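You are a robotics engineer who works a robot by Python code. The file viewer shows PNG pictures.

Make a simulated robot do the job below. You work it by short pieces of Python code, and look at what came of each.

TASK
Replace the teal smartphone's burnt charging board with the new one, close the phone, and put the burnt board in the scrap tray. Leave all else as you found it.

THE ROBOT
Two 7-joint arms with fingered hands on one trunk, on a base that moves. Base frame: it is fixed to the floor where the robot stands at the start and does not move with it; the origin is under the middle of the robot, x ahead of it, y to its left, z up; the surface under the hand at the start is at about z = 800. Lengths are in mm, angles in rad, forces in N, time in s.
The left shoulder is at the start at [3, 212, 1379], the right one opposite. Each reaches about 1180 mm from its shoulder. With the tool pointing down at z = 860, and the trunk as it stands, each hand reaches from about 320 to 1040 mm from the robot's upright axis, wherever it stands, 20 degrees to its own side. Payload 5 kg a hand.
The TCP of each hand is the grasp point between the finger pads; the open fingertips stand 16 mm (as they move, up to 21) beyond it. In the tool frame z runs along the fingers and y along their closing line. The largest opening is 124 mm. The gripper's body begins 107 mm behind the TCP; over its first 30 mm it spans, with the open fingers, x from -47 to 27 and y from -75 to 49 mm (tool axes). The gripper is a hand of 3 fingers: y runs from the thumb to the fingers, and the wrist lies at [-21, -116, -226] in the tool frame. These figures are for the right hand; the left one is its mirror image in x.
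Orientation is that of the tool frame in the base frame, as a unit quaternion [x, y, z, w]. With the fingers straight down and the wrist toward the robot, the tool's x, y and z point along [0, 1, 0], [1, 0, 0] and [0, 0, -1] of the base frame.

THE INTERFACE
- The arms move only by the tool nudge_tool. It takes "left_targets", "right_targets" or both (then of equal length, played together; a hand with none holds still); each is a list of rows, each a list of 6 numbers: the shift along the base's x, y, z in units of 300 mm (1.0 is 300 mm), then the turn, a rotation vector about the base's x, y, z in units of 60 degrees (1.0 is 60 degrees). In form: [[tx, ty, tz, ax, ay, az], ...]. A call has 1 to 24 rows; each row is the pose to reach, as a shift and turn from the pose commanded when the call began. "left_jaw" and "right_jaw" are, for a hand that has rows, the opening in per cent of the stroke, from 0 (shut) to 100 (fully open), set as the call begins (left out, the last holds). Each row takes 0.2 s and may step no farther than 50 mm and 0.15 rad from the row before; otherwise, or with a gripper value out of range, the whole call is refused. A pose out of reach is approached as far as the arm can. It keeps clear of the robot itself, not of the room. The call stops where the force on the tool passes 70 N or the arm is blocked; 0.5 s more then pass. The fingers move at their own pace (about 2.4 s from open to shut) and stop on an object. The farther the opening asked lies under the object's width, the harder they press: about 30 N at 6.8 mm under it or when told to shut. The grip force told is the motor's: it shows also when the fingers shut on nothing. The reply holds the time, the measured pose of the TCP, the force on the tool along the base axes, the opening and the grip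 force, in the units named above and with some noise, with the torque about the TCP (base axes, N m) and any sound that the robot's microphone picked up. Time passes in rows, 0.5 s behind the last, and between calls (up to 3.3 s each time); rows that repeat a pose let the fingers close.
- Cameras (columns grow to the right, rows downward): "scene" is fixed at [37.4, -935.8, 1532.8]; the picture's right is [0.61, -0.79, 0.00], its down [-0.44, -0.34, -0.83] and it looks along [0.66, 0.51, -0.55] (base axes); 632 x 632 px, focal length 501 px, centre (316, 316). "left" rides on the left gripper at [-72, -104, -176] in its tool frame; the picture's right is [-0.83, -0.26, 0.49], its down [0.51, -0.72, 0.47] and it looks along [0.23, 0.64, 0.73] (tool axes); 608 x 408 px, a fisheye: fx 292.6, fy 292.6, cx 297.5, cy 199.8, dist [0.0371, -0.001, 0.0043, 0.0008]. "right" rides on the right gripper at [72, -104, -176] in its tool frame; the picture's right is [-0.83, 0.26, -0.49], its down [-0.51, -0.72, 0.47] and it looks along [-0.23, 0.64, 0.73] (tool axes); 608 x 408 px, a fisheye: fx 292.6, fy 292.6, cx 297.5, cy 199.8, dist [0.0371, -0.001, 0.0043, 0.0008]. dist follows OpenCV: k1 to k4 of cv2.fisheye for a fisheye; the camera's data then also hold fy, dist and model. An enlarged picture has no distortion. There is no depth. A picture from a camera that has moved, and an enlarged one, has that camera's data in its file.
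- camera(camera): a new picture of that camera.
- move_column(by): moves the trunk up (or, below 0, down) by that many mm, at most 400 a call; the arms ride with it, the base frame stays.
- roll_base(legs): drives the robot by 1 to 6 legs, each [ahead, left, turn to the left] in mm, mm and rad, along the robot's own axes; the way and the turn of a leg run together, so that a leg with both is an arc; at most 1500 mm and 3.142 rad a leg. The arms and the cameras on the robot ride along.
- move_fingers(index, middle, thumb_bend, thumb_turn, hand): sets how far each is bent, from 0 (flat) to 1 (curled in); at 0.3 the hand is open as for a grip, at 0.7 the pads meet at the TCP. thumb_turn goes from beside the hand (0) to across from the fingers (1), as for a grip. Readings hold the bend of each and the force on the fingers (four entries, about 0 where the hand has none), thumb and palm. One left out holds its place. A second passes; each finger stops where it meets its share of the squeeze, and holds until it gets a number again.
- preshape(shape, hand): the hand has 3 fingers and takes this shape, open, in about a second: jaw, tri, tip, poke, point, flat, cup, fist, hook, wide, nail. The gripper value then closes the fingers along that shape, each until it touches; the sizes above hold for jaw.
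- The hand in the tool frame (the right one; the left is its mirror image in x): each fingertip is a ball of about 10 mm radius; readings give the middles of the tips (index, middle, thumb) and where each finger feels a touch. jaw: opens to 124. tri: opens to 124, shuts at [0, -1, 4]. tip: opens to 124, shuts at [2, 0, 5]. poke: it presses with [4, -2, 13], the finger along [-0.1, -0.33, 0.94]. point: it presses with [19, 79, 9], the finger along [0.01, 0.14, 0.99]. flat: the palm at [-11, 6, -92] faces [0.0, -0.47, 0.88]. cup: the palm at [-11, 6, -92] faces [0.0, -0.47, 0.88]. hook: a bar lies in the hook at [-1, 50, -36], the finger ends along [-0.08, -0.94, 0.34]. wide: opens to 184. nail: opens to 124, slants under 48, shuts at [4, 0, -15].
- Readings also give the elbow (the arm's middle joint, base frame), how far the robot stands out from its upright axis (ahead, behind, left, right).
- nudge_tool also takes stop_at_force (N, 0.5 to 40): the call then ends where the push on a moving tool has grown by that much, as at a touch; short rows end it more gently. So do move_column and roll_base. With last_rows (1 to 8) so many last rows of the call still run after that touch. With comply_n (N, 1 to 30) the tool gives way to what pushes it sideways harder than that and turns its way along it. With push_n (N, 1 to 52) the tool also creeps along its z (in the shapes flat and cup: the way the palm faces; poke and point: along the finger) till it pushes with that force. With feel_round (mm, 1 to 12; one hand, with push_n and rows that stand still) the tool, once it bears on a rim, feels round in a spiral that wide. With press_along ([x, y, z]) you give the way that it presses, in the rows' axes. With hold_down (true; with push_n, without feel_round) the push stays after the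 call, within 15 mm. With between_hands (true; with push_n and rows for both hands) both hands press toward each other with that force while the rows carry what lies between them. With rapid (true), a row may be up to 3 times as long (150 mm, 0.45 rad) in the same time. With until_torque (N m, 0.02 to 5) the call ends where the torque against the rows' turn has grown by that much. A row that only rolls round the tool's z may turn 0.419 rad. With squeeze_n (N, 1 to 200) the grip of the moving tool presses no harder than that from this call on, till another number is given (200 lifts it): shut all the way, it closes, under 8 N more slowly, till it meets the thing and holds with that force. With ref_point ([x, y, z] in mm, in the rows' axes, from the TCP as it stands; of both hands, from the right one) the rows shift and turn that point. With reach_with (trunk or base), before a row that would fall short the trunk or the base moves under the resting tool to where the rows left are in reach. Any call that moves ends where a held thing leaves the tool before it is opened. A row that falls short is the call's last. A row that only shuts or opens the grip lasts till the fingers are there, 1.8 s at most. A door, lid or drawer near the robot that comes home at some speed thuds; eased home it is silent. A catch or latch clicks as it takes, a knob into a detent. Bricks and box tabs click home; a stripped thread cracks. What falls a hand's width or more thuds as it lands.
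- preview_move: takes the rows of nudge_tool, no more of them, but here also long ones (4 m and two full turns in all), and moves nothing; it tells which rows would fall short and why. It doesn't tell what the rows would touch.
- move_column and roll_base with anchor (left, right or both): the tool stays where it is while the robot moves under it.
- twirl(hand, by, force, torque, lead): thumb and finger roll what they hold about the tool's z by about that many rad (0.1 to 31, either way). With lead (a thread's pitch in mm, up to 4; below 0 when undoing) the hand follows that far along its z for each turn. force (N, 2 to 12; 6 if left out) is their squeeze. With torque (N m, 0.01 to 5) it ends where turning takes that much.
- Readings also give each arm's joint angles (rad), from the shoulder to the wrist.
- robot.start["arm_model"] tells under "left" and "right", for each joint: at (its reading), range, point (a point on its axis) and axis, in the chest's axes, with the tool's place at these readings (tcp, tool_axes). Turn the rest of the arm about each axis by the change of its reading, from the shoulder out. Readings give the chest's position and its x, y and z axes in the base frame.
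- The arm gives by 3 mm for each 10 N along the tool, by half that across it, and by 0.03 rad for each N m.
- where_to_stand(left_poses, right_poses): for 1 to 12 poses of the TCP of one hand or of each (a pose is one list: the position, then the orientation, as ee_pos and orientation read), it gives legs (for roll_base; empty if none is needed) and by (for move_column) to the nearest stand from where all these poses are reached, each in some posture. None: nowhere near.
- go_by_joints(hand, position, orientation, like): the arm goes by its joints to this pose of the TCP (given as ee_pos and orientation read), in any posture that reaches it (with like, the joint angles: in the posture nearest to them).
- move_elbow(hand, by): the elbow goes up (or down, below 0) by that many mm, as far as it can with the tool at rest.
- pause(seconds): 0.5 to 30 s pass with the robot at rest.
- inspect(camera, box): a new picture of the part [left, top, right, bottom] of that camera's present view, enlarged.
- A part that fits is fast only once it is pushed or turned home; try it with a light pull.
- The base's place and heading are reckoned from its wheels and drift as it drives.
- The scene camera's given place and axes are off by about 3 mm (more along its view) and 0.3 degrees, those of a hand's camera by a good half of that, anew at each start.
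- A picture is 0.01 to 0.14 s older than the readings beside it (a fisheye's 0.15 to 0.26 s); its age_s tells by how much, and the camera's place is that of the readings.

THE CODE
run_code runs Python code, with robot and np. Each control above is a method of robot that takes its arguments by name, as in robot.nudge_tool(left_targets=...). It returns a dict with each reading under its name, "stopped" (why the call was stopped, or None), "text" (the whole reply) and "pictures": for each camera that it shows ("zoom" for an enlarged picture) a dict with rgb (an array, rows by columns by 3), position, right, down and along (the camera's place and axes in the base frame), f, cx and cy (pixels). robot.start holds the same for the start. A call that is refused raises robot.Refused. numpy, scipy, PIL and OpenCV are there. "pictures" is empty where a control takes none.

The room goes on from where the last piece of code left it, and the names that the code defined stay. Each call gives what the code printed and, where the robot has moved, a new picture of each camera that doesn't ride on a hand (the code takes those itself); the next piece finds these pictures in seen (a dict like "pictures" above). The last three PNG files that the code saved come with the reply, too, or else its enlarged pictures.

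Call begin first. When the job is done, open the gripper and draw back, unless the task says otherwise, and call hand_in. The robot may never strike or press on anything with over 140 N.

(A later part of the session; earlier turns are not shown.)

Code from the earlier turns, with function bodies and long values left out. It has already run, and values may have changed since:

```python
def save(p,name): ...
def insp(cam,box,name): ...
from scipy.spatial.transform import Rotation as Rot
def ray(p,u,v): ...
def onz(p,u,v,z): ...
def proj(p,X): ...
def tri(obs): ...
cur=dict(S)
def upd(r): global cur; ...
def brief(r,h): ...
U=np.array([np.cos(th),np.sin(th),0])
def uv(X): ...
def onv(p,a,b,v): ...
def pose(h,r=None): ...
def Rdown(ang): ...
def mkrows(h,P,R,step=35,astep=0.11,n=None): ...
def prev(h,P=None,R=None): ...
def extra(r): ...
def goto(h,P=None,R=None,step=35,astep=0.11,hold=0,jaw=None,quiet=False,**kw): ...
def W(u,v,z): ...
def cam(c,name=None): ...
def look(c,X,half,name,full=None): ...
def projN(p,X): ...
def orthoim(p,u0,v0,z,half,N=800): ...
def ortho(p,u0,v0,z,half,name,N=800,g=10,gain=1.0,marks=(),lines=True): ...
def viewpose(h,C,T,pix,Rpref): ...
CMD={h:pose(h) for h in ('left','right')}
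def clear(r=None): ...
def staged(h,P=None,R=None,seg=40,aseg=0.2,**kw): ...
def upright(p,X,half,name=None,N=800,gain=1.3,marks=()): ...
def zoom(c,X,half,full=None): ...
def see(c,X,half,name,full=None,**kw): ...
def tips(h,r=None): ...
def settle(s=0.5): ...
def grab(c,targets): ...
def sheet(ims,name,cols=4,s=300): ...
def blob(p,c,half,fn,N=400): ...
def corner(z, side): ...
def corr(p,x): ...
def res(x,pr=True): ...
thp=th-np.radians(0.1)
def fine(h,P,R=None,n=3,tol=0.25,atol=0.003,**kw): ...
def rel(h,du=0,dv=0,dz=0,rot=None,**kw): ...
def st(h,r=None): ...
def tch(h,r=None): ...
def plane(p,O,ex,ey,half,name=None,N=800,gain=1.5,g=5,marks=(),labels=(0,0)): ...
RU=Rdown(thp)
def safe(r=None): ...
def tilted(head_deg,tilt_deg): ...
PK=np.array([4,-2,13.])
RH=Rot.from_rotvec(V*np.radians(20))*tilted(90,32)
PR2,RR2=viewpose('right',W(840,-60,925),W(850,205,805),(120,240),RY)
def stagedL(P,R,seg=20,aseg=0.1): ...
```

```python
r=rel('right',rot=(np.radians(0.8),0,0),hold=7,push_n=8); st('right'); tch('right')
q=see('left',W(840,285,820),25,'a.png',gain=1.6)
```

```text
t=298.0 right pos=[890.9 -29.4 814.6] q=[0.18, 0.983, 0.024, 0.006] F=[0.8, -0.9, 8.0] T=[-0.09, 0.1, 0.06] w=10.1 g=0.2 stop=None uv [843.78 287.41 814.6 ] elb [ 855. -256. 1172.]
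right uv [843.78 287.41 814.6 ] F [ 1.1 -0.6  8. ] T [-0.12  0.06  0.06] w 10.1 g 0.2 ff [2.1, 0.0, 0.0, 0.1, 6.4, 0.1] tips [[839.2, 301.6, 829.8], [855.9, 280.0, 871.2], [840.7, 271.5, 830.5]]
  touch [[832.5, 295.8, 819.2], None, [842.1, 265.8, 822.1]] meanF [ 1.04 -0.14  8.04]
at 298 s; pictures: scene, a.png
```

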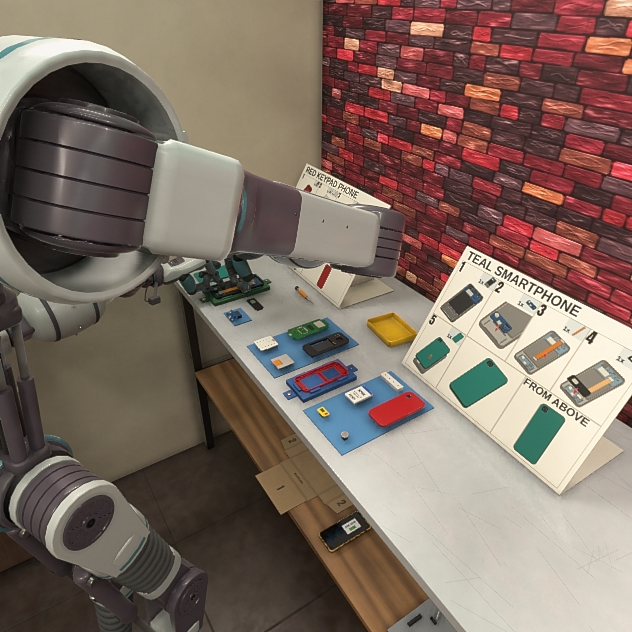

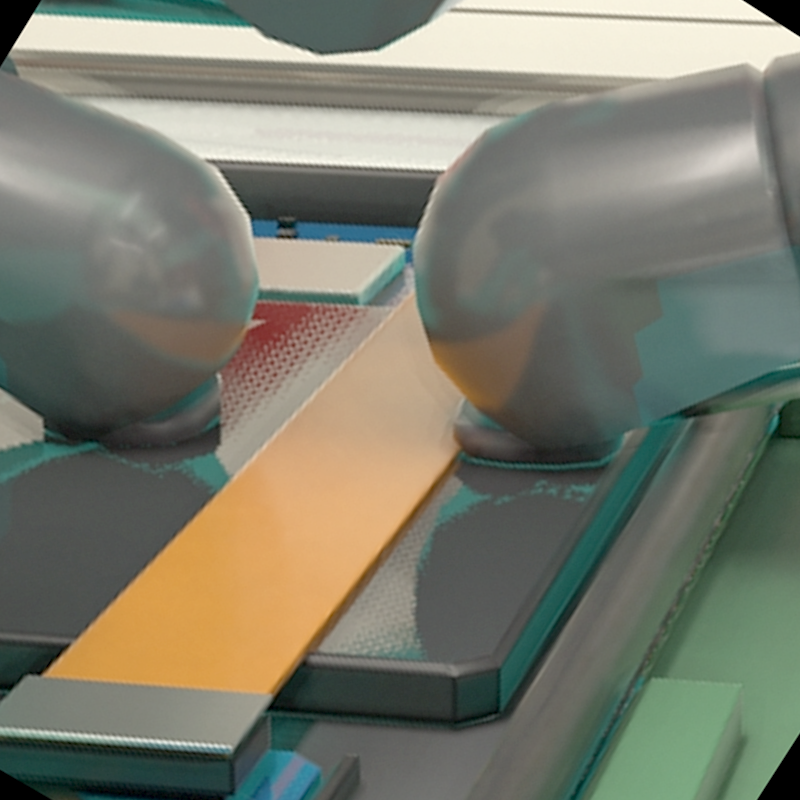

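```python
r=goto('right',jaw=0,hold=10,push_n=8,squeeze_n=5,quiet=True); st('right'); tch('right'); st('left')
q=see('left',W(840,285,820),25,'b.png',gain=1.6)
```

```text
right uv [844.74 290.23 812.2 ] F [0.4 3.4 8.4] T [-0.02  0.07 -0.02] w 0.0 g 4.9 ff [7.7, 0.0, 0.0, 0.0, 4.2, 0.0] tips [[838.5, 298.2, 828.0], [856.3, 282.0, 880.6], [842.2, 280.6, 828.7]]
  touch [[837.0, 292.4, 818.7], None, [841.1, 281.8, 821.7]] meanF [0.39 1.84 7.54]
left uv [795.63 318.92 827.6 ] F [-2.7 -1.3  9.5] T [-0.03  0.01 -0.05] w 0.0 g 0.1 ff [9.8, 0.1, 0.0, 0.1, 0.0, 0.0] tips [[801.9, 315.5, 827.2], [753.7, 328.0, 866.7], [759.9, 307.7, 862.4]]
at 300 s; pictures: scene, b.png
```

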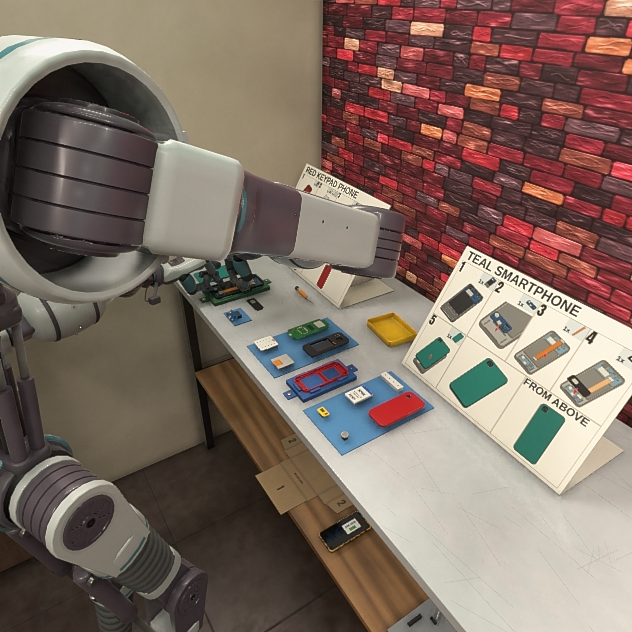

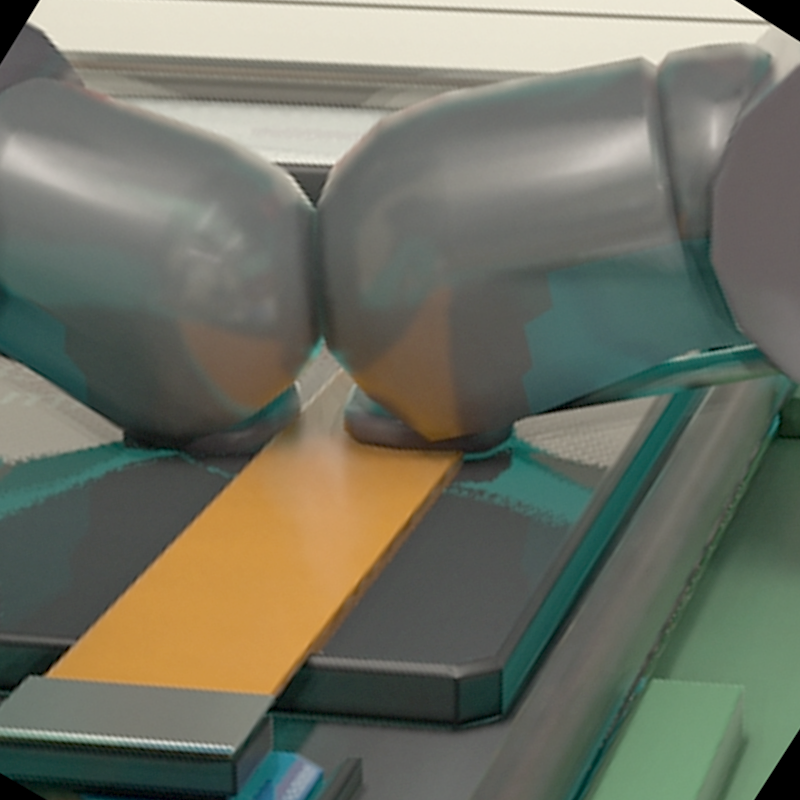

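```python
CMD['right']=pose('right')
r=rel('right',dz=35,du=15,step=5,quiet=True)
r=rel('right',dz=25,du=25,dv=-60,step=15,quiet=True)
CMD['left']=pose('left')
r=rel('left',dz=45,step=6); 
r=upd(robot.preshape(shape='poke',hand='right'))
ok=staged('right',PR2,RR2,seg=35,aseg=0.15)
r=rel('left',dz=25,step=10,quiet=True)
r=upd(robot.preshape(shape='nail',hand='left'))
r=goto('left',jaw=10,hold=6,squeeze_n=5,quiet=True)
RN=Rdown(thp-np.pi/2)
prev('left',W(790,285,870),RN)
ok=ok and stagedL(W(800,300,880),RU); print(clear())
```

```text
t=306.0 left pos=[858.7  17.4 866.4] q=[0.743, 0.565, 0.215, 0.285] F=[0.7, 0.7, 0.3] T=[-0.02, -0.01, -0.03] w=0.0 g=0.2 stop=None uv [797.12 319.81 866.4 ] elb [147. 166. 935.]
t=313.5 right pos=[ 939.4 -235.6  883.8] q=[0.273, 0.873, 0.381, 0.136] F=[0.4, 0.0, 0.1] T=[0.0, 0.01, 0.0] w=0.0 g=0.1 stop=None uv [962.03 111.66 883.8 ] elb [ 769. -526. 1078.]
every row is in reach
left fingertips at the last pose, as now bent (base frame): [[830.0, -27.0, 877.0], [855.0, -13.0, 920.0], [844.0, 4.0, 880.0]]
t=325.9 left pos=[855.   -1.  871.9] q=[0.822, 0.569, -0.001, 0.002] F=[-0.5, -0.5, -0.4] T=[-0.01, 0.0, 0.0] w=13.4 g=0.0 stop=None uv [800.16 301.29 871.9 ] elb [283. 215. 950.]
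(np.float64(185.73828753296934), np.float64(329.5528566264197))
at 326 s; pictures: scene
```

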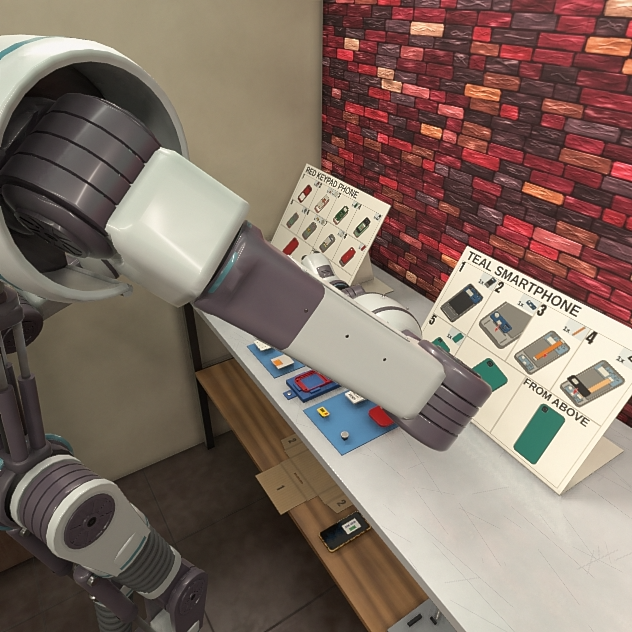

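```python
CMD['left']=pose('left'); CMD['right']=pose('right')
for a in range(10,91,10):
    ok=stagedL(W(800-a/9,300-a/6,870),Rdown(thp-np.radians(a)),aseg=0.09)
    if not ok: break
print(clear(),cur['left_joint angles'])
p=cam('left','a.png'); p=cam('right','b.png')
```

```text
t=327.3 left pos=[854.   -4.4 871.4] q=[0.87, 0.493, 0.002, -0.005] F=[0.0, 0.5, -0.4] T=[0.03, 0.0, -0.02] w=13.4 g=0.1 stop=None uv [800.42 297.75 871.4 ] elb [283. 236. 958.]
t=328.8 left pos=[851.4  -5.3 870.7] q=[0.91, 0.415, 0.0, -0.002] F=[1.1, -0.1, -0.8] T=[0.01, -0.01, 0.0] w=13.4 g=0.0 stop=None uv [798.31 295.99 870.7 ] elb [288. 251. 968.]
t=330.5 left pos=[851.1  -6.5 871.7] q=[0.943, 0.333, 0.002, -0.003] F=[0.4, -0.9, -0.3] T=[0.01, 0.01, 0.03] w=13.4 g=0.1 stop=None uv [798.45 294.76 871.7 ] elb [296. 266. 979.]
t=331.9 left pos=[850.   -8.3 870.3] q=[0.968, 0.253, -0.001, 0.0] F=[-0.4, 0.2, 0.1] T=[0.0, 0.02, -0.01] w=13.4 g=0.0 stop=None uv [798.06 292.69 870.3 ] elb [307. 280. 991.]
t=333.5 left pos=[847.3 -10.6 871.9] q=[0.986, 0.167, 0.002, 0.0] F=[-0.3, -0.2, 0.1] T=[0.0, -0.02, 0.0] w=13.4 g=0.0 stop=None uv [796.35 289.58 871.9 ] elb [317. 285. 999.]
t=335.1 left pos=[845.3 -10.  871.9] q=[0.997, 0.081, 0.0, -0.003] F=[-0.2, 0.1, -0.6] T=[0.03, 0.0, -0.03] w=13.4 g=0.1 stop=None uv [794.27 289.44 871.9 ] elb [ 333.  296. 1011.]
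t=336.6 left pos=[844.1 -12.  871.8] q=[1.0, -0.008, 0.002, -0.004] F=[-0.6, -0.5, -0.2] T=[0.01, 0.01, -0.01] w=13.4 g=0.0 stop=None uv [793.85 287.14 871.8 ] elb [ 352.  303. 1024.]
t=338.2 left pos=[841.9 -12.7 871.5] q=[0.995, -0.095, 0.002, -0.002] F=[0.5, 0.5, 0.0] T=[0.0, 0.0, -0.03] w=13.4 g=0.2 stop=None uv [792.04 285.71 871.5 ] elb [ 365.  306. 1030.]
t=339.9 left pos=[841.6 -14.9 871.3] q=[0.984, -0.181, 0.004, -0.003] F=[-0.4, 0.0, -0.4] T=[0.01, -0.03, 0.0] w=13.4 g=0.1 stop=None uv [792.54 283.55 871.3 ] elb [ 377.  323. 1049.]
(np.float64(202.91037419428736), np.float64(222.17603687279336)) [0.752, 0.485, -0.55, 1.388, 1.344, -1.777, -1.564]
at 340 s; pictures: scene, a.png, b.png
```

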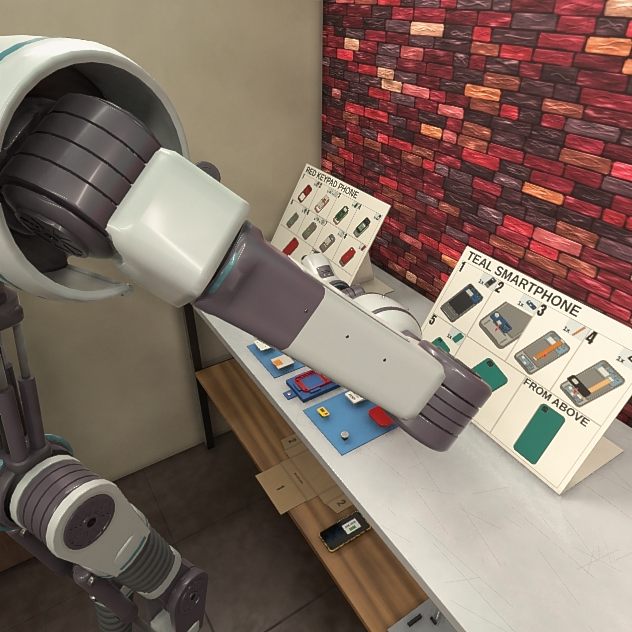

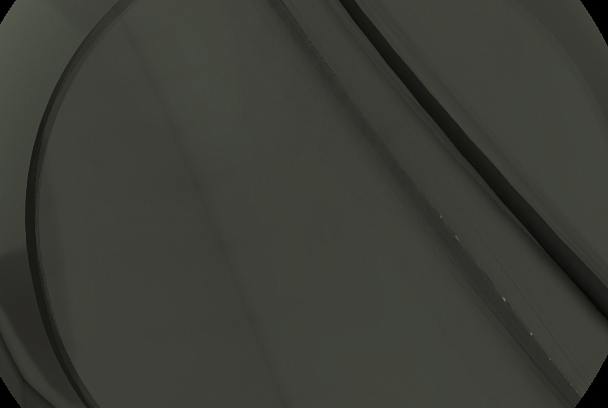

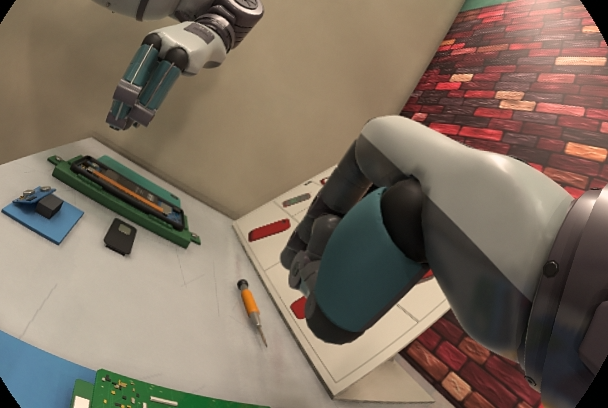

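```python
print(cur['text'][-700:])
r=upd(robot.preshape(shape='fist',hand='right'))
PR3,RR3=viewpose('right',W(615,165,895),W(786,285,818),(85,245),Rdown(thp+np.radians(10)))
prev('right',PR3,RR3)
ok=staged('right',W(900,90,900),seg=30)
ok=ok and staged('right',PR3,RR3,seg=25,aseg=0.1)
settle(); p=cam('right','a.png'); print(uv(cur['right_elbow']),clear())
```

```text
e: [0.0, -0.02, -0.04]
right_gripper_width: 0.0
right_grasp_force: 0.1
right_shape: poke
right_bend: [0.71, 0.93, 1.0, 1.0]
right_finger forces: [0.0, 0.1, 0.0, 0.0, 0.0, 0.0]
right_fingertips: [[4.8, 0.9, 4.5], [-12.4, -3.6, -56.3], [8.0, -4.6, -50.5]]
right_joint angles: [0.688, 0.754, -1.093, 1.621, 0.668, 0.148, 0.166]
right_elbow: [532.1, -764.0, 1076.9]
left joints allow a turn about the tool's z of: [1.745, -4.014]
trunk travel left (down, up): [-563.0, 0.0]
robot x, y, heading: [244.7, -284.4, 0.141]
stands out: [760.0, 260.0, 511.0, 610.0]
chest position: [229.0, -286.4, 1381.6]
chest axes: [[0.9832, 0.1385, -0.1191], [-0.1395, 0.9902, 0.0], [0.1179, 0.0166, 0.9929]]
stops so far: 2
TCP [819.72 136.13 829.96] wrist [581.77  64.41 886.6 ] tool z [ 0.7   0.32 -0.64] tool y [ 0.7  -0.17  0.69]
every row is in reach
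right fingertips at the last pose, as now bent (base frame): [[763.0, -155.0, 870.0], [757.0, -174.0, 859.0], [818.0, -149.0, 873.0]]
t=344.6 right pos=[ 874.9 -234.   901.5] q=[0.273, 0.873, 0.381, 0.136] F=[0.8, 0.0, -0.1] T=[-0.02, -0.02, 0.0] w=0.0 g=0.1 stop=None uv [901.13  90.36 901.5 ] elb [ 719. -567. 1046.]
t=360.1 right pos=[ 814.9 -162.   830. ] q=[0.754, 0.499, 0.37, 0.213] F=[0.1, 0.2, 0.4] T=[-0.05, -0.03, 0.0] w=0.0 g=0.1 stop=None uv [819.56 136.5  830.  ] elb [ 448. -358.  900.]
[ 447.77 -357.5   899.5 ] (np.float64(203.65312098875202), np.float64(220.45259680137275))
at 361 s; pictures: scene, a.png
```

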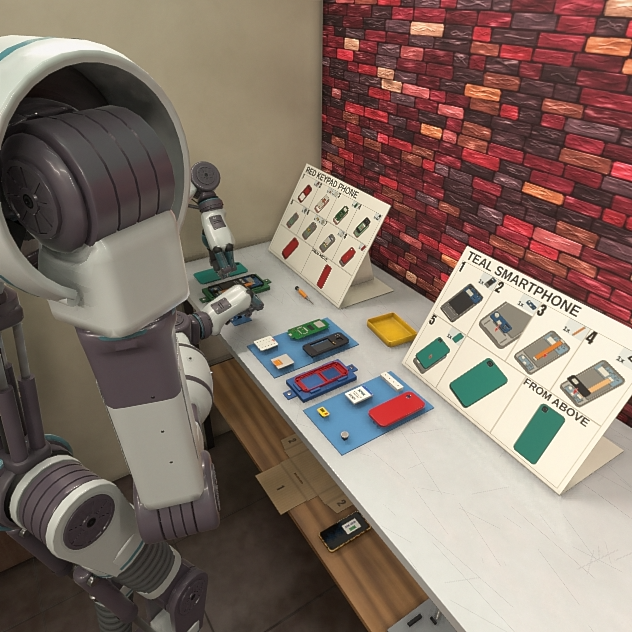

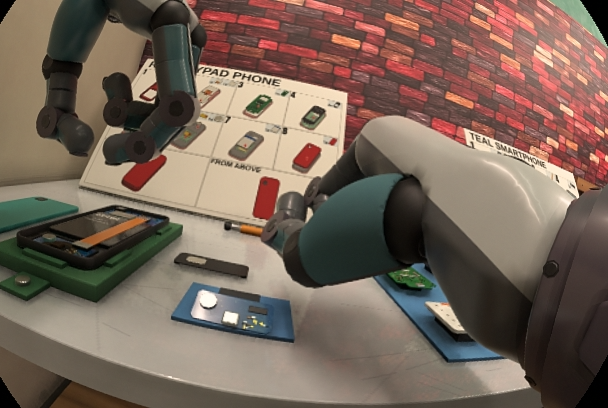

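```python
r=rel('right',dz=30,step=8)
print(cur['left_fingertips'])
ok=stagedL(W(789,285,826),RN); settle(); st('left'); print(clear())
q=see('right',W(786,285,822),32,'a.png',gain=1.6); p=cam('left','b.png')
```

```text
t=361.9 right pos=[ 814.9 -163.2  860. ] q=[0.753, 0.499, 0.37, 0.214] F=[-0.2, -1.1, 0.2] T=[-0.02, -0.01, -0.06] w=0.0 g=0.1 stop=None uv [819.98 135.38 860.  ] elb [ 468. -362.  901.]
[[-4.8, 17.2, -14.8], [12.9, -4.4, -56.8], [-2.5, -16.8, -16.9]]
t=363.9 left pos=[840.1 -13.3 827.9] q=[0.984, -0.18, 0.002, -0.003] F=[0.3, -0.2, 0.0] T=[0.03, 0.02, 0.02] w=13.4 g=0.0 stop=None uv [790.57 284.51 827.9 ] elb [ 377.  314. 1041.]
left uv [790.1  284.34 827.4 ] F [ 0.5  0.5 -0.3] T [-0.01 -0.01  0.  ] w 13.4 g 0.0 ff [0.1, 0.0, 0.0, 0.1, 0.0, 0.0] tips [[785.2, 267.0, 842.1], [802.7, 288.3, 884.3], [787.5, 301.0, 844.4]]
(np.float64(204.10121018056202), np.float64(232.2335154816975))
at 364 s; pictures: scene, a.png, b.png
```

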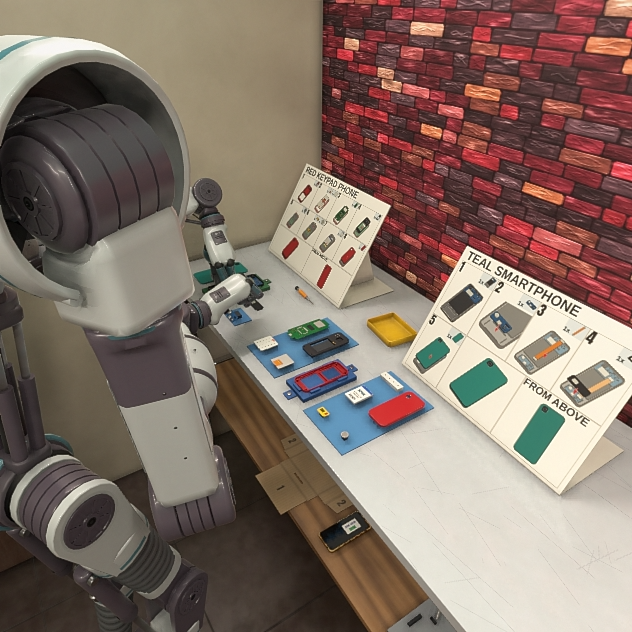

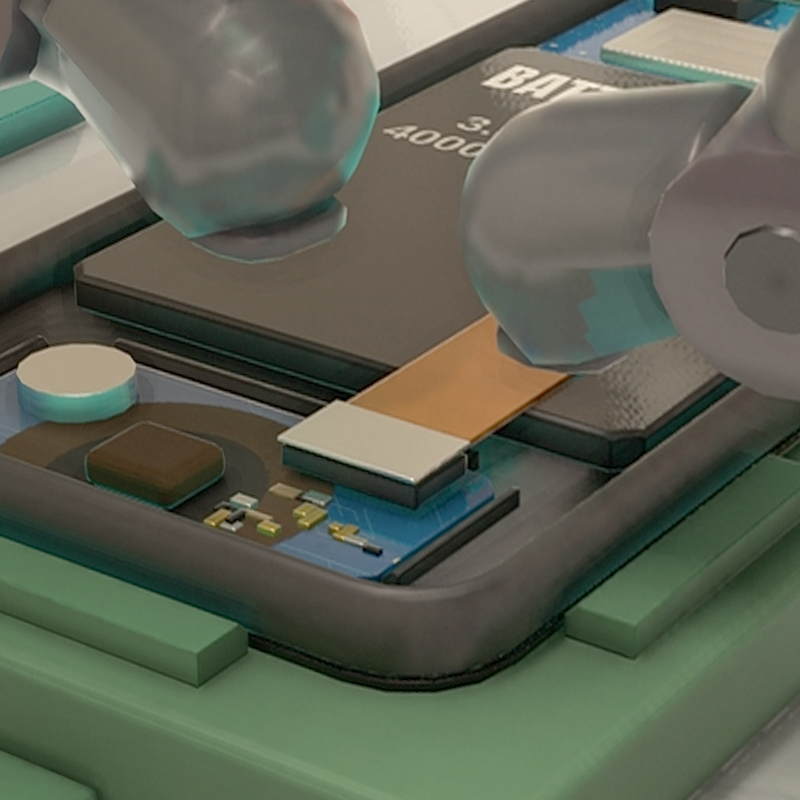

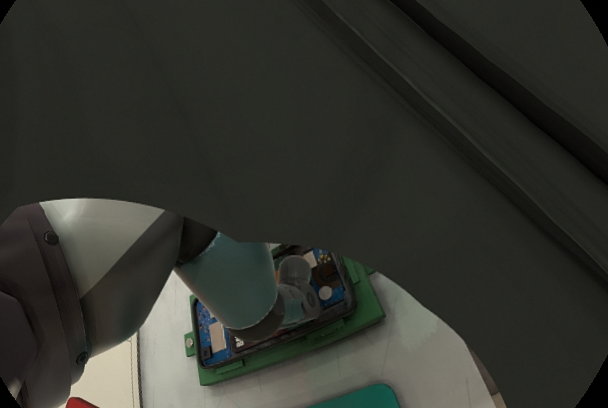

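```python
r=rel('left',du=-2,dv=1.3,dz=-7.5,step=2,hold=1); settle(); st('left')
q=see('right',W(786,285,820),25,'a.png',gain=1.6); q=see('left',W(786,285,820),35,'b.png',gain=1.6)
```

```text
t=365.4 left pos=[838.8 -12.3 819.4] q=[0.984, -0.18, 0.003, -0.003] F=[-0.2, 0.0, -0.3] T=[0.02, 0.0, 0.02] w=13.4 g=0.1 stop=None uv [789.   284.99 819.4 ] elb [ 375.  315. 1036.]
left uv [789.   284.99 819.5 ] F [-0.1  0.3 -0.4] T [-0.    0.04  0.01] w 13.4 g 0.1 ff [0.1, 0.0, 0.1, 0.0, 0.1, 0.0] tips [[784.1, 267.7, 834.2], [801.6, 289.0, 876.4], [786.4, 301.7, 836.5]]
at 366 s; pictures: scene, a.png, b.png
```

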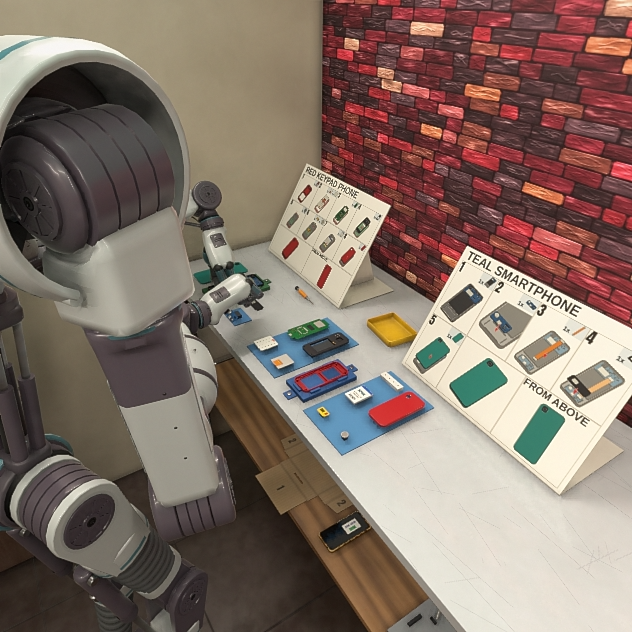

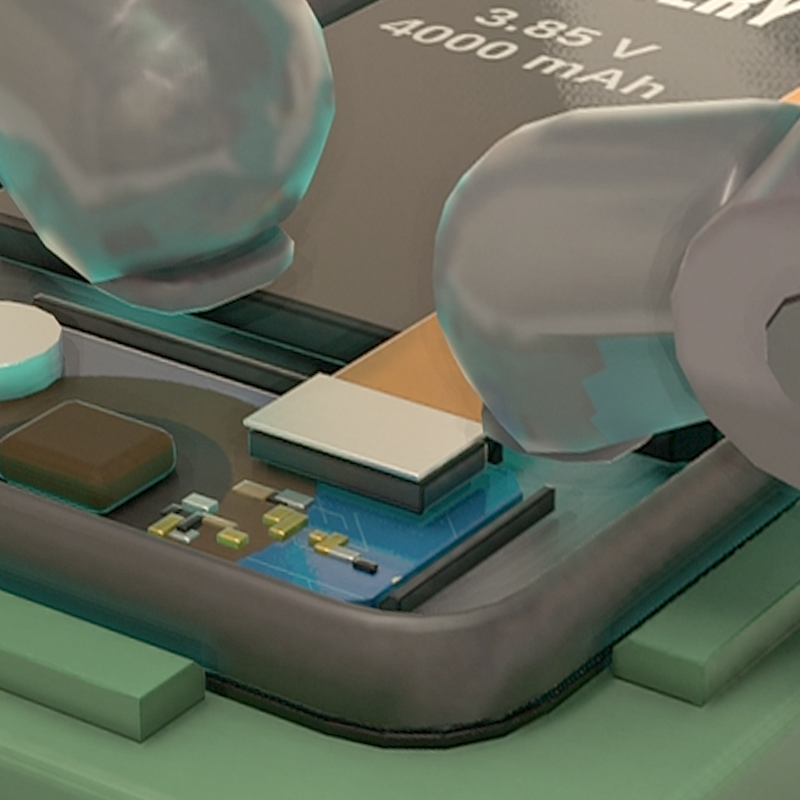

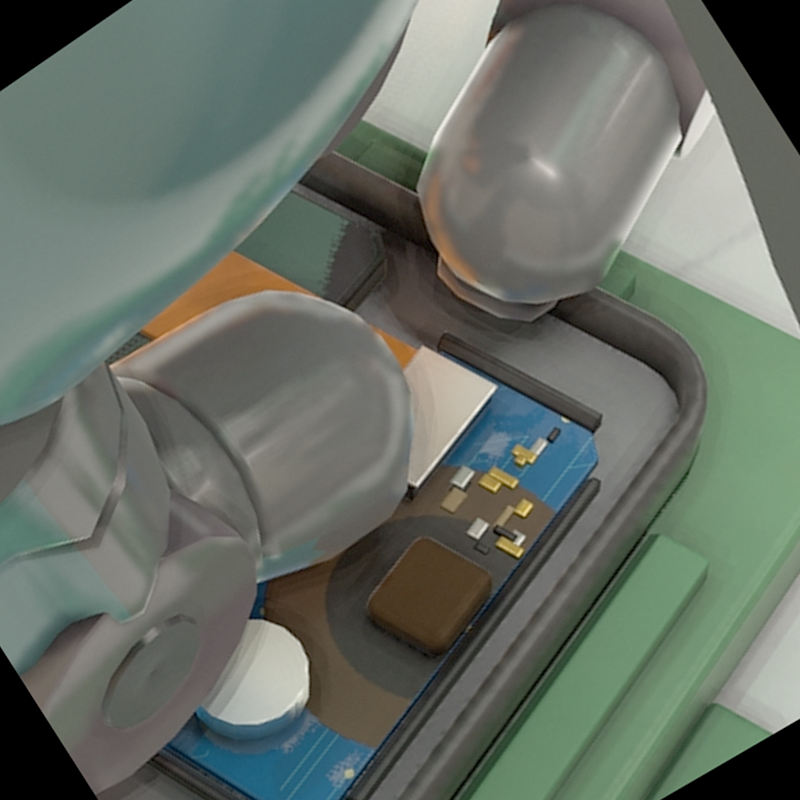

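```python
qR=see('right',W(786,285,820),25,None); qL=see('left',W(786,285,820),35,None)
for k,a,b in [('nr',(418,477),(497,388)),('nl',(245,423),(414,487)),('fr',(490,424),(425,347)),('nail near',(484,425),(518,316))]:
    X,e=tri([(qR,*a),(qL,*b)]); print(k,uv(X),round(e[0],2))
```

```text
nr [779.66 278.98 819.33] 0.28
nl [779.71 291.9  819.34] 0.5
fr [787.34 278.94 819.67] 0.21
nail near [780.43 274.53 824.01] 0.52
at 366 s; pictures: 610_zoom.png, 612_zoom.png
```

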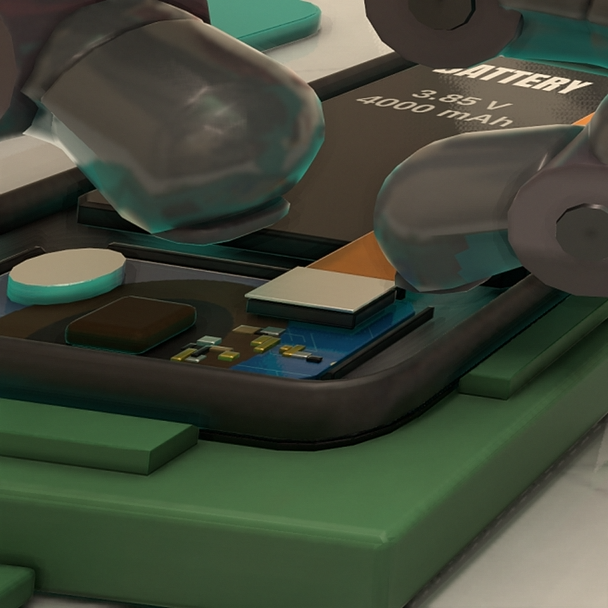

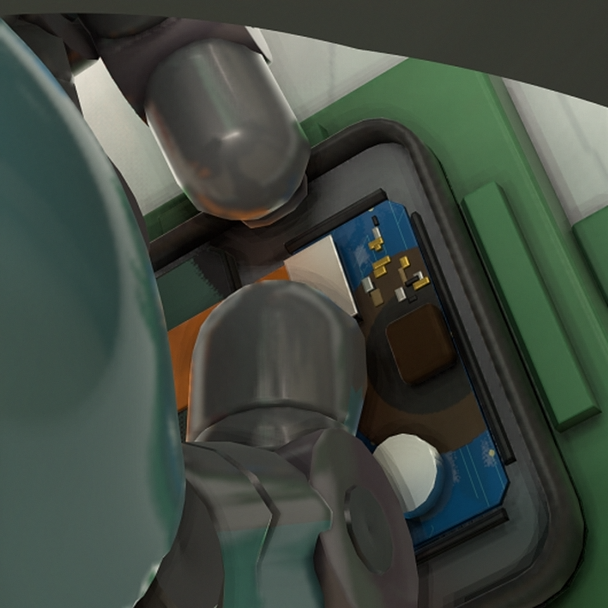

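```python
CMD['left']=pose('left')
RNT=Rot.from_rotvec(-U*np.radians(4))*RN
r=goto('left',CMD['left'][0]+W(0,1.2,-1),RNT,astep=0.02,hold=4,jaw=8,quiet=True); settle(); st('left')
qR=see('right',W(786,285,820),25,'a.png',gain=1.6); qL=see('left',W(786,285,820),35,'b.png',gain=1.6)
```

```text
left uv [788.19 287.14 818.3 ] F [ 0.2 -0.2 -0.7] T [ 0.    0.02 -0.01] w 10.3 g 0.0 ff [0.0, 0.0, 0.0, 0.1, 0.0, 0.1] tips [[781.2, 272.8, 834.3], [801.4, 295.0, 874.6], [785.9, 303.8, 833.4]]
at 368 s; pictures: scene, a.png, b.png
```

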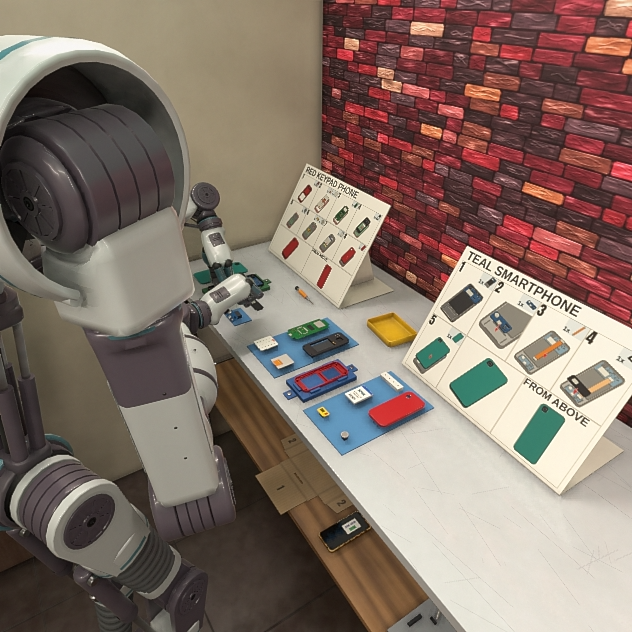

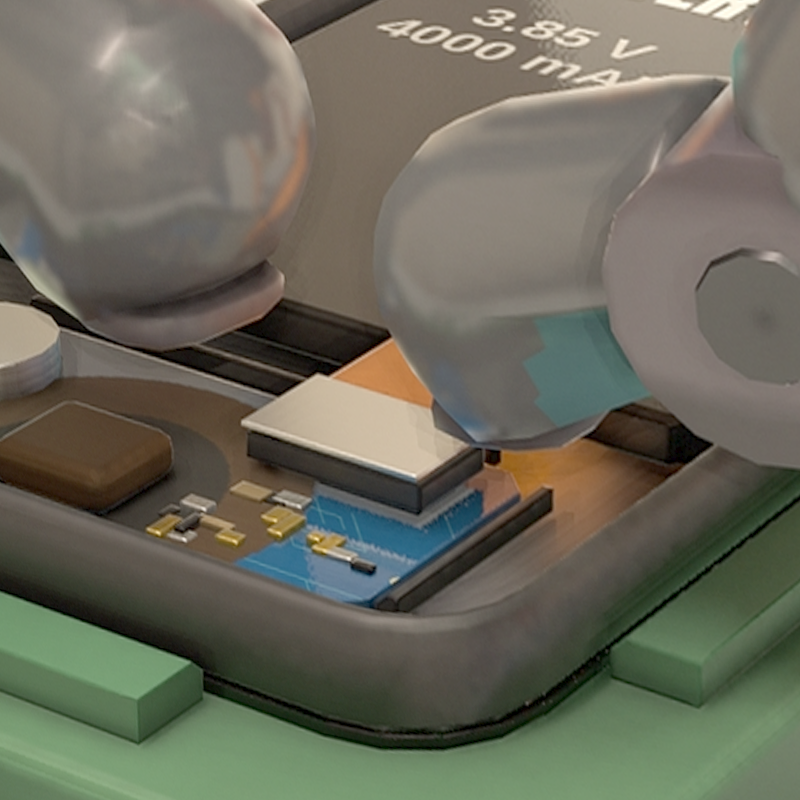

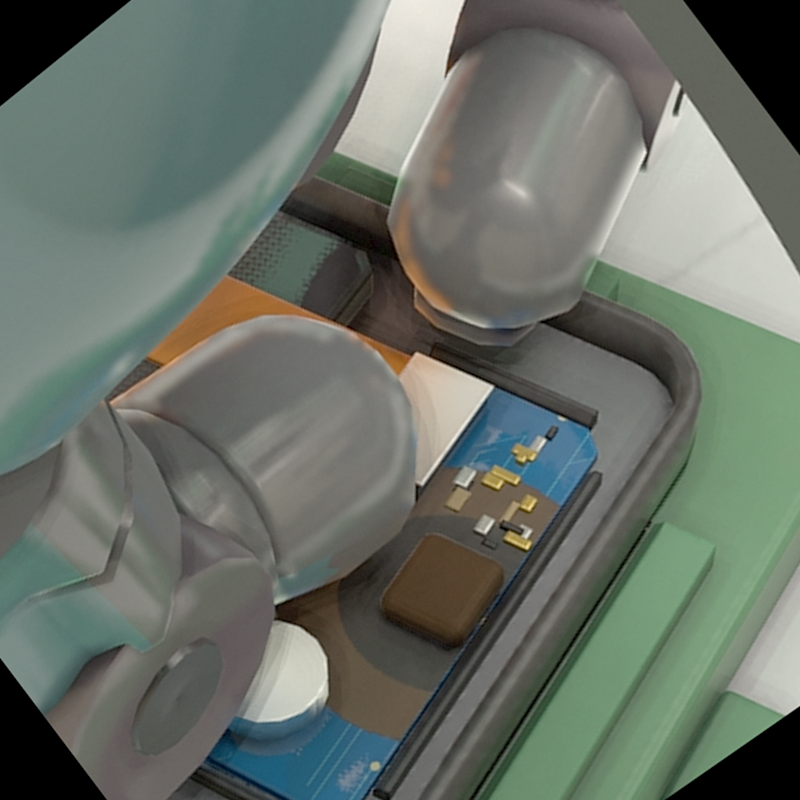

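```python
P0=tri([(qR,416,478),(qL,494,389)])[0]; N0=tri([(qR,434,408),(qL,497,341)])[0]
d=uv(N0-P0); print('nail near corner - plug near right corner',d)
want=np.array([-0.2,-1.5])
r=rel('left',du=want[0]-d[0],dv=want[1]-d[1],dz=-1.5,step=1,hold=1,quiet=True); st('left')
r=rel('left',dz=-7,step=0.7,stop_at_force=1.5); st('left'); tch('left')
r=goto('left',hold=4,push_n=2,press_along=[0,0,-1],quiet=True); st('left'); tch('left')
qR=see('right',W(786,285,820),25,'a.png',gain=1.6); qL=see('left',W(786,285,820),35,'b.png',gain=1.6)
```

```text
nail near corner - plug near right corner [ 0.43 -1.09  4.97]
left uv [788.16 284.67 817.9 ] F [-0.  -0.2  0.9] T [-0.05 -0.05  0.  ] w 10.3 g 0.1 ff [0.0, 0.0, 0.1, 0.0, 0.0, 0.0] tips [[781.2, 270.3, 833.9], [801.4, 292.6, 874.2], [785.9, 301.3, 833.0]]
t=371.1 left pos=[838.4 -11.9 812.9] q=[0.983, -0.181, -0.006, 0.036] F=[0.3, 0.7, 1.7] T=[0.02, 0.0, -0.03] w=9.9 g=0.2 stop=stopped in row 9 (left hand): the force on the tool changed by as much as was asked; the commanded pose now lies on the row's line, as far along as the tool got uv [788.48 285.22 812.9 ] elb [ 380.  309. 1037.]
   >> stopped in row 9 (left hand): the force on the tool changed by as much as was asked; the commanded pose now lies on the row's line, as far along as the tool got
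left uv [788.48 285.22 812.9 ] F [0.  0.8 1.7] T [ 0.02  0.01 -0.03] w 9.9 g 0.2 ff [1.2, 0.0, 0.0, 0.0, 0.0, 0.1] tips [[782.7, 271.6, 828.3], [801.7, 293.1, 869.2], [786.2, 301.9, 828.0]]
  touch [[784.0, 265.5, 819.8], None, None] meanF None
left uv [788.48 285.22 812.7 ] F [-0.2  0.2  1.6] T [-0.04  0.03 -0.02] w 9.9 g 0.1 ff [1.8, 0.0, 0.1, 0.0, 0.2, 0.0] tips [[784.2, 271.5, 827.8], [801.7, 293.1, 869.0], [786.2, 301.9, 827.8]]
  touch [[783.6, 265.5, 819.7], None, None] meanF [ 0.23 -0.06  1.79]
at 373 s; pictures: scene, a.png, b.png
```

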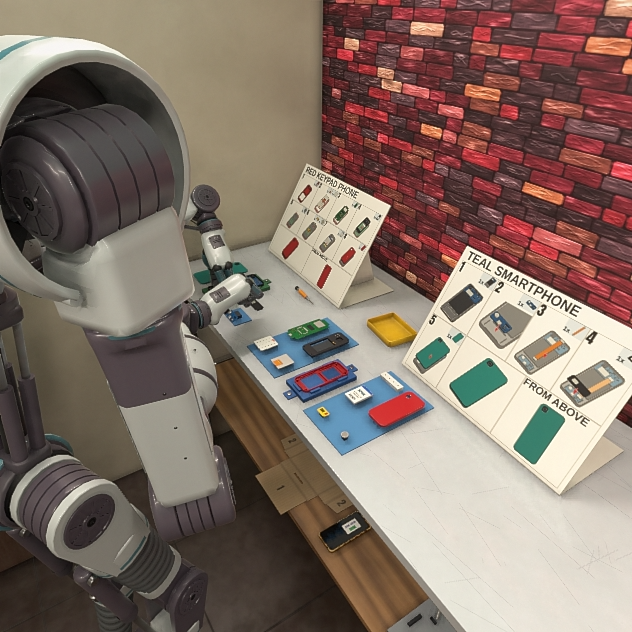

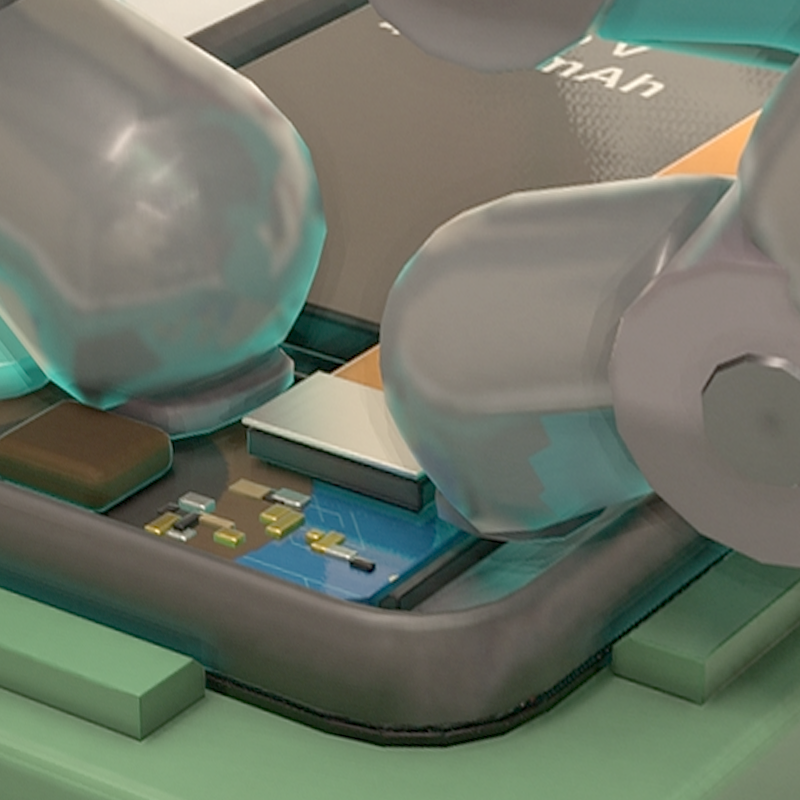

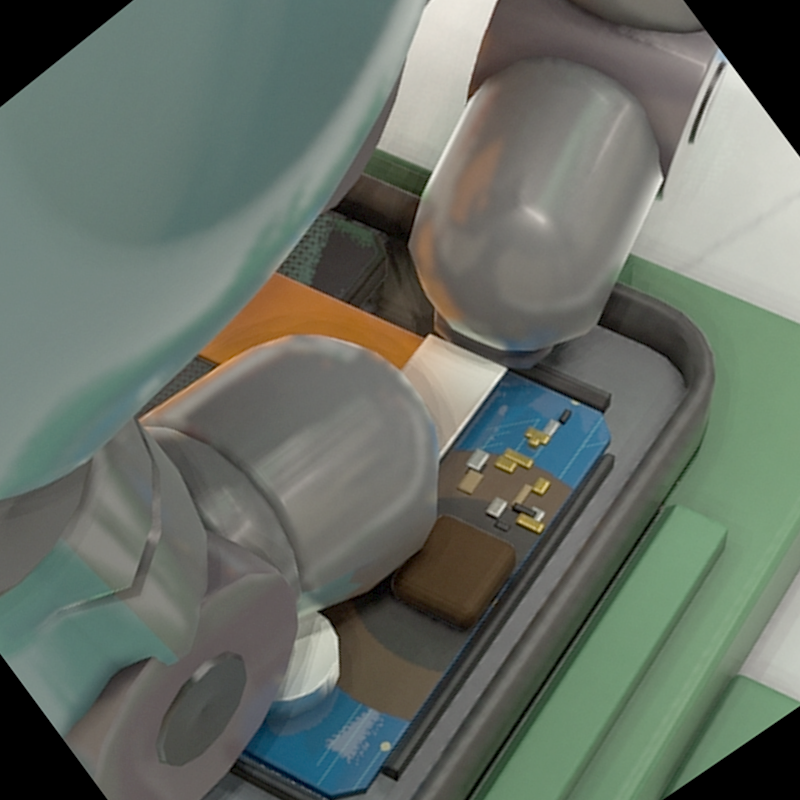

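```python
r=goto('left',jaw=0,hold=9,push_n=2,press_along=[0,0,-1],squeeze_n=8,quiet=True); st('left'); tch('left')
qR=see('right',W(786,285,820),25,'a.png',gain=1.6); qL=see('left',W(786,285,820),35,'b.png',gain=1.6)
```

```text
left uv [788.38 285.5  812.1 ] F [-0.4 -2.7  1.7] T [-0.07  0.05  0.03] w 5.9 g 6.1 ff [8.9, 0.0, 0.1, 0.1, 4.0, 0.1] tips [[782.6, 273.1, 827.2], [800.9, 294.5, 879.3], [785.2, 300.7, 827.8]]
  touch [[785.5, 277.6, 819.5], None, [787.5, 292.7, 818.2]] meanF [ 0.71 -2.32  1.5 ]
at 375 s; pictures: scene, a.png, b.png
```

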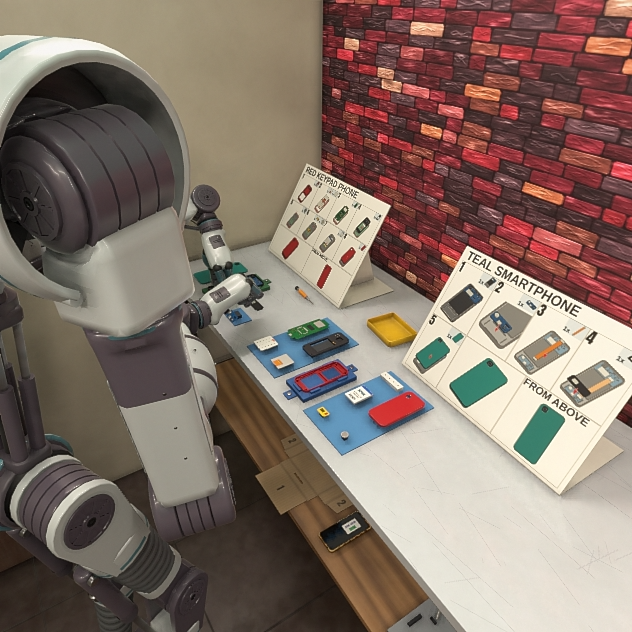

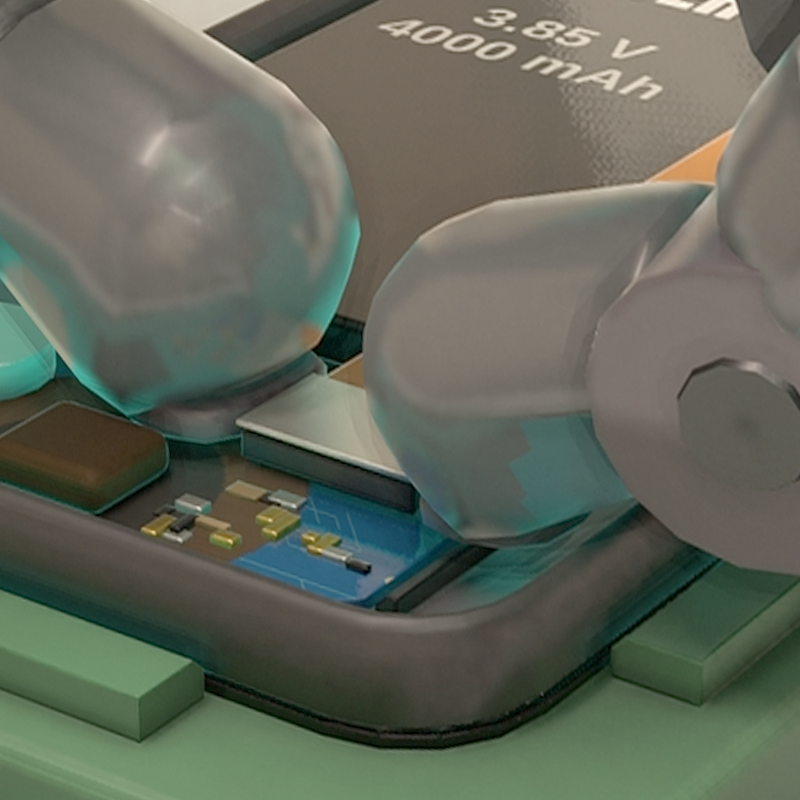

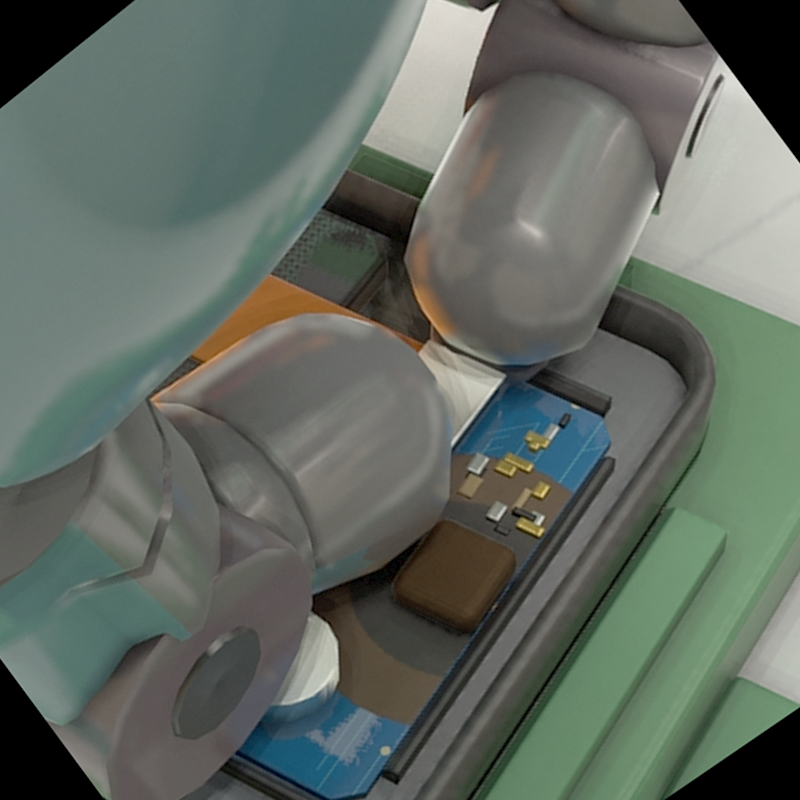

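```python
r=rel('left',dv=-0.7,hold=1,quiet=True); st('left')
ok=staged('right',W(860,110,905),seg=25)
r=upd(robot.preshape(shape='poke',hand='right'))
ok=ok and staged('right',W(900,150,900),RH,seg=25,aseg=0.12)
PH=W(850,308,818)-RH.apply(PK)
prev('right',PH+W(0,0,12),RH)
ok=ok and staged('right',PH+W(20,-40,40),RH,seg=25)
ok=ok and staged('right',PH+W(0,0,12),RH,seg=15)
st('left'); st('right')
p=cam('right','a.png')
```

```text
left uv [788.41 285.41 812.1 ] F [ 0.4 -0.6  2.4] T [-0.03  0.02 -0.01] w 5.9 g 6.0 ff [9.9, 0.0, 0.0, 0.1, 4.9, 0.1] tips [[782.7, 273.0, 827.2], [800.9, 294.4, 879.3], [785.2, 300.6, 827.8]]
t=378.2 right pos=[ 845.2 -201.8  906.2] q=[0.754, 0.499, 0.37, 0.213] F=[0.4, 0.2, 0.6] T=[0.01, -0.03, 0.01] w=0.0 g=0.1 stop=None uv [861.97 109.98 906.2 ] elb [ 512. -385.  908.]
t=392.2 right pos=[ 897.1 -177.2  898.6] q=[0.219, 0.922, 0.299, -0.112] F=[0.5, 0.3, 0.1] T=[0.04, 0.02, 0.0] w=0.0 g=0.0 stop=None uv [901.82 151.34 898.6 ] elb [ 879. -452. 1218.]
every row is in reach
right fingertips at the last pose, as now bent (base frame): [[906.0, -15.0, 839.0], [924.0, -61.0, 879.0], [904.0, -51.0, 881.0]]
t=396.5 right pos=[914.9 -63.8 867.8] q=[0.219, 0.922, 0.299, -0.112] F=[0.3, 0.8, -0.2] T=[-0.02, -0.02, -0.01] w=0.0 g=0.1 stop=None uv [878.39 263.71 867.8 ] elb [ 872. -345. 1181.]
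t=399.1 right pos=[911.3 -20.8 839.4] q=[0.219, 0.922, 0.299, -0.112] F=[0.7, 0.6, 0.3] T=[0.02, 0.02, -0.01] w=0.0 g=0.1 stop=None uv [859.82 302.66 839.4 ] elb [ 858. -303. 1157.]
left uv [789.3  284.46 812.4 ] F [ 0.6 -1.1  3. ] T [-0.05  0.04 -0.01] w 5.8 g 8.1 ff [12.8, 0.1, 0.0, 0.0, 7.0, 0.0] tips [[783.6, 272.0, 827.5], [801.7, 291.8, 883.1], [786.0, 299.3, 828.8]]
right uv [859.82 302.66 839.4 ] F [0.4 0.8 0.3] T [ 0.01  0.03 -0.01] w 0.0 g 0.1 ff [0.1, 0.0, 0.1, 0.0, 0.0, 0.0] tips [[854.3, 306.5, 838.4], [886.6, 269.4, 878.2], [864.7, 271.5, 879.3]]
at 399 s; pictures: scene, a.png
```

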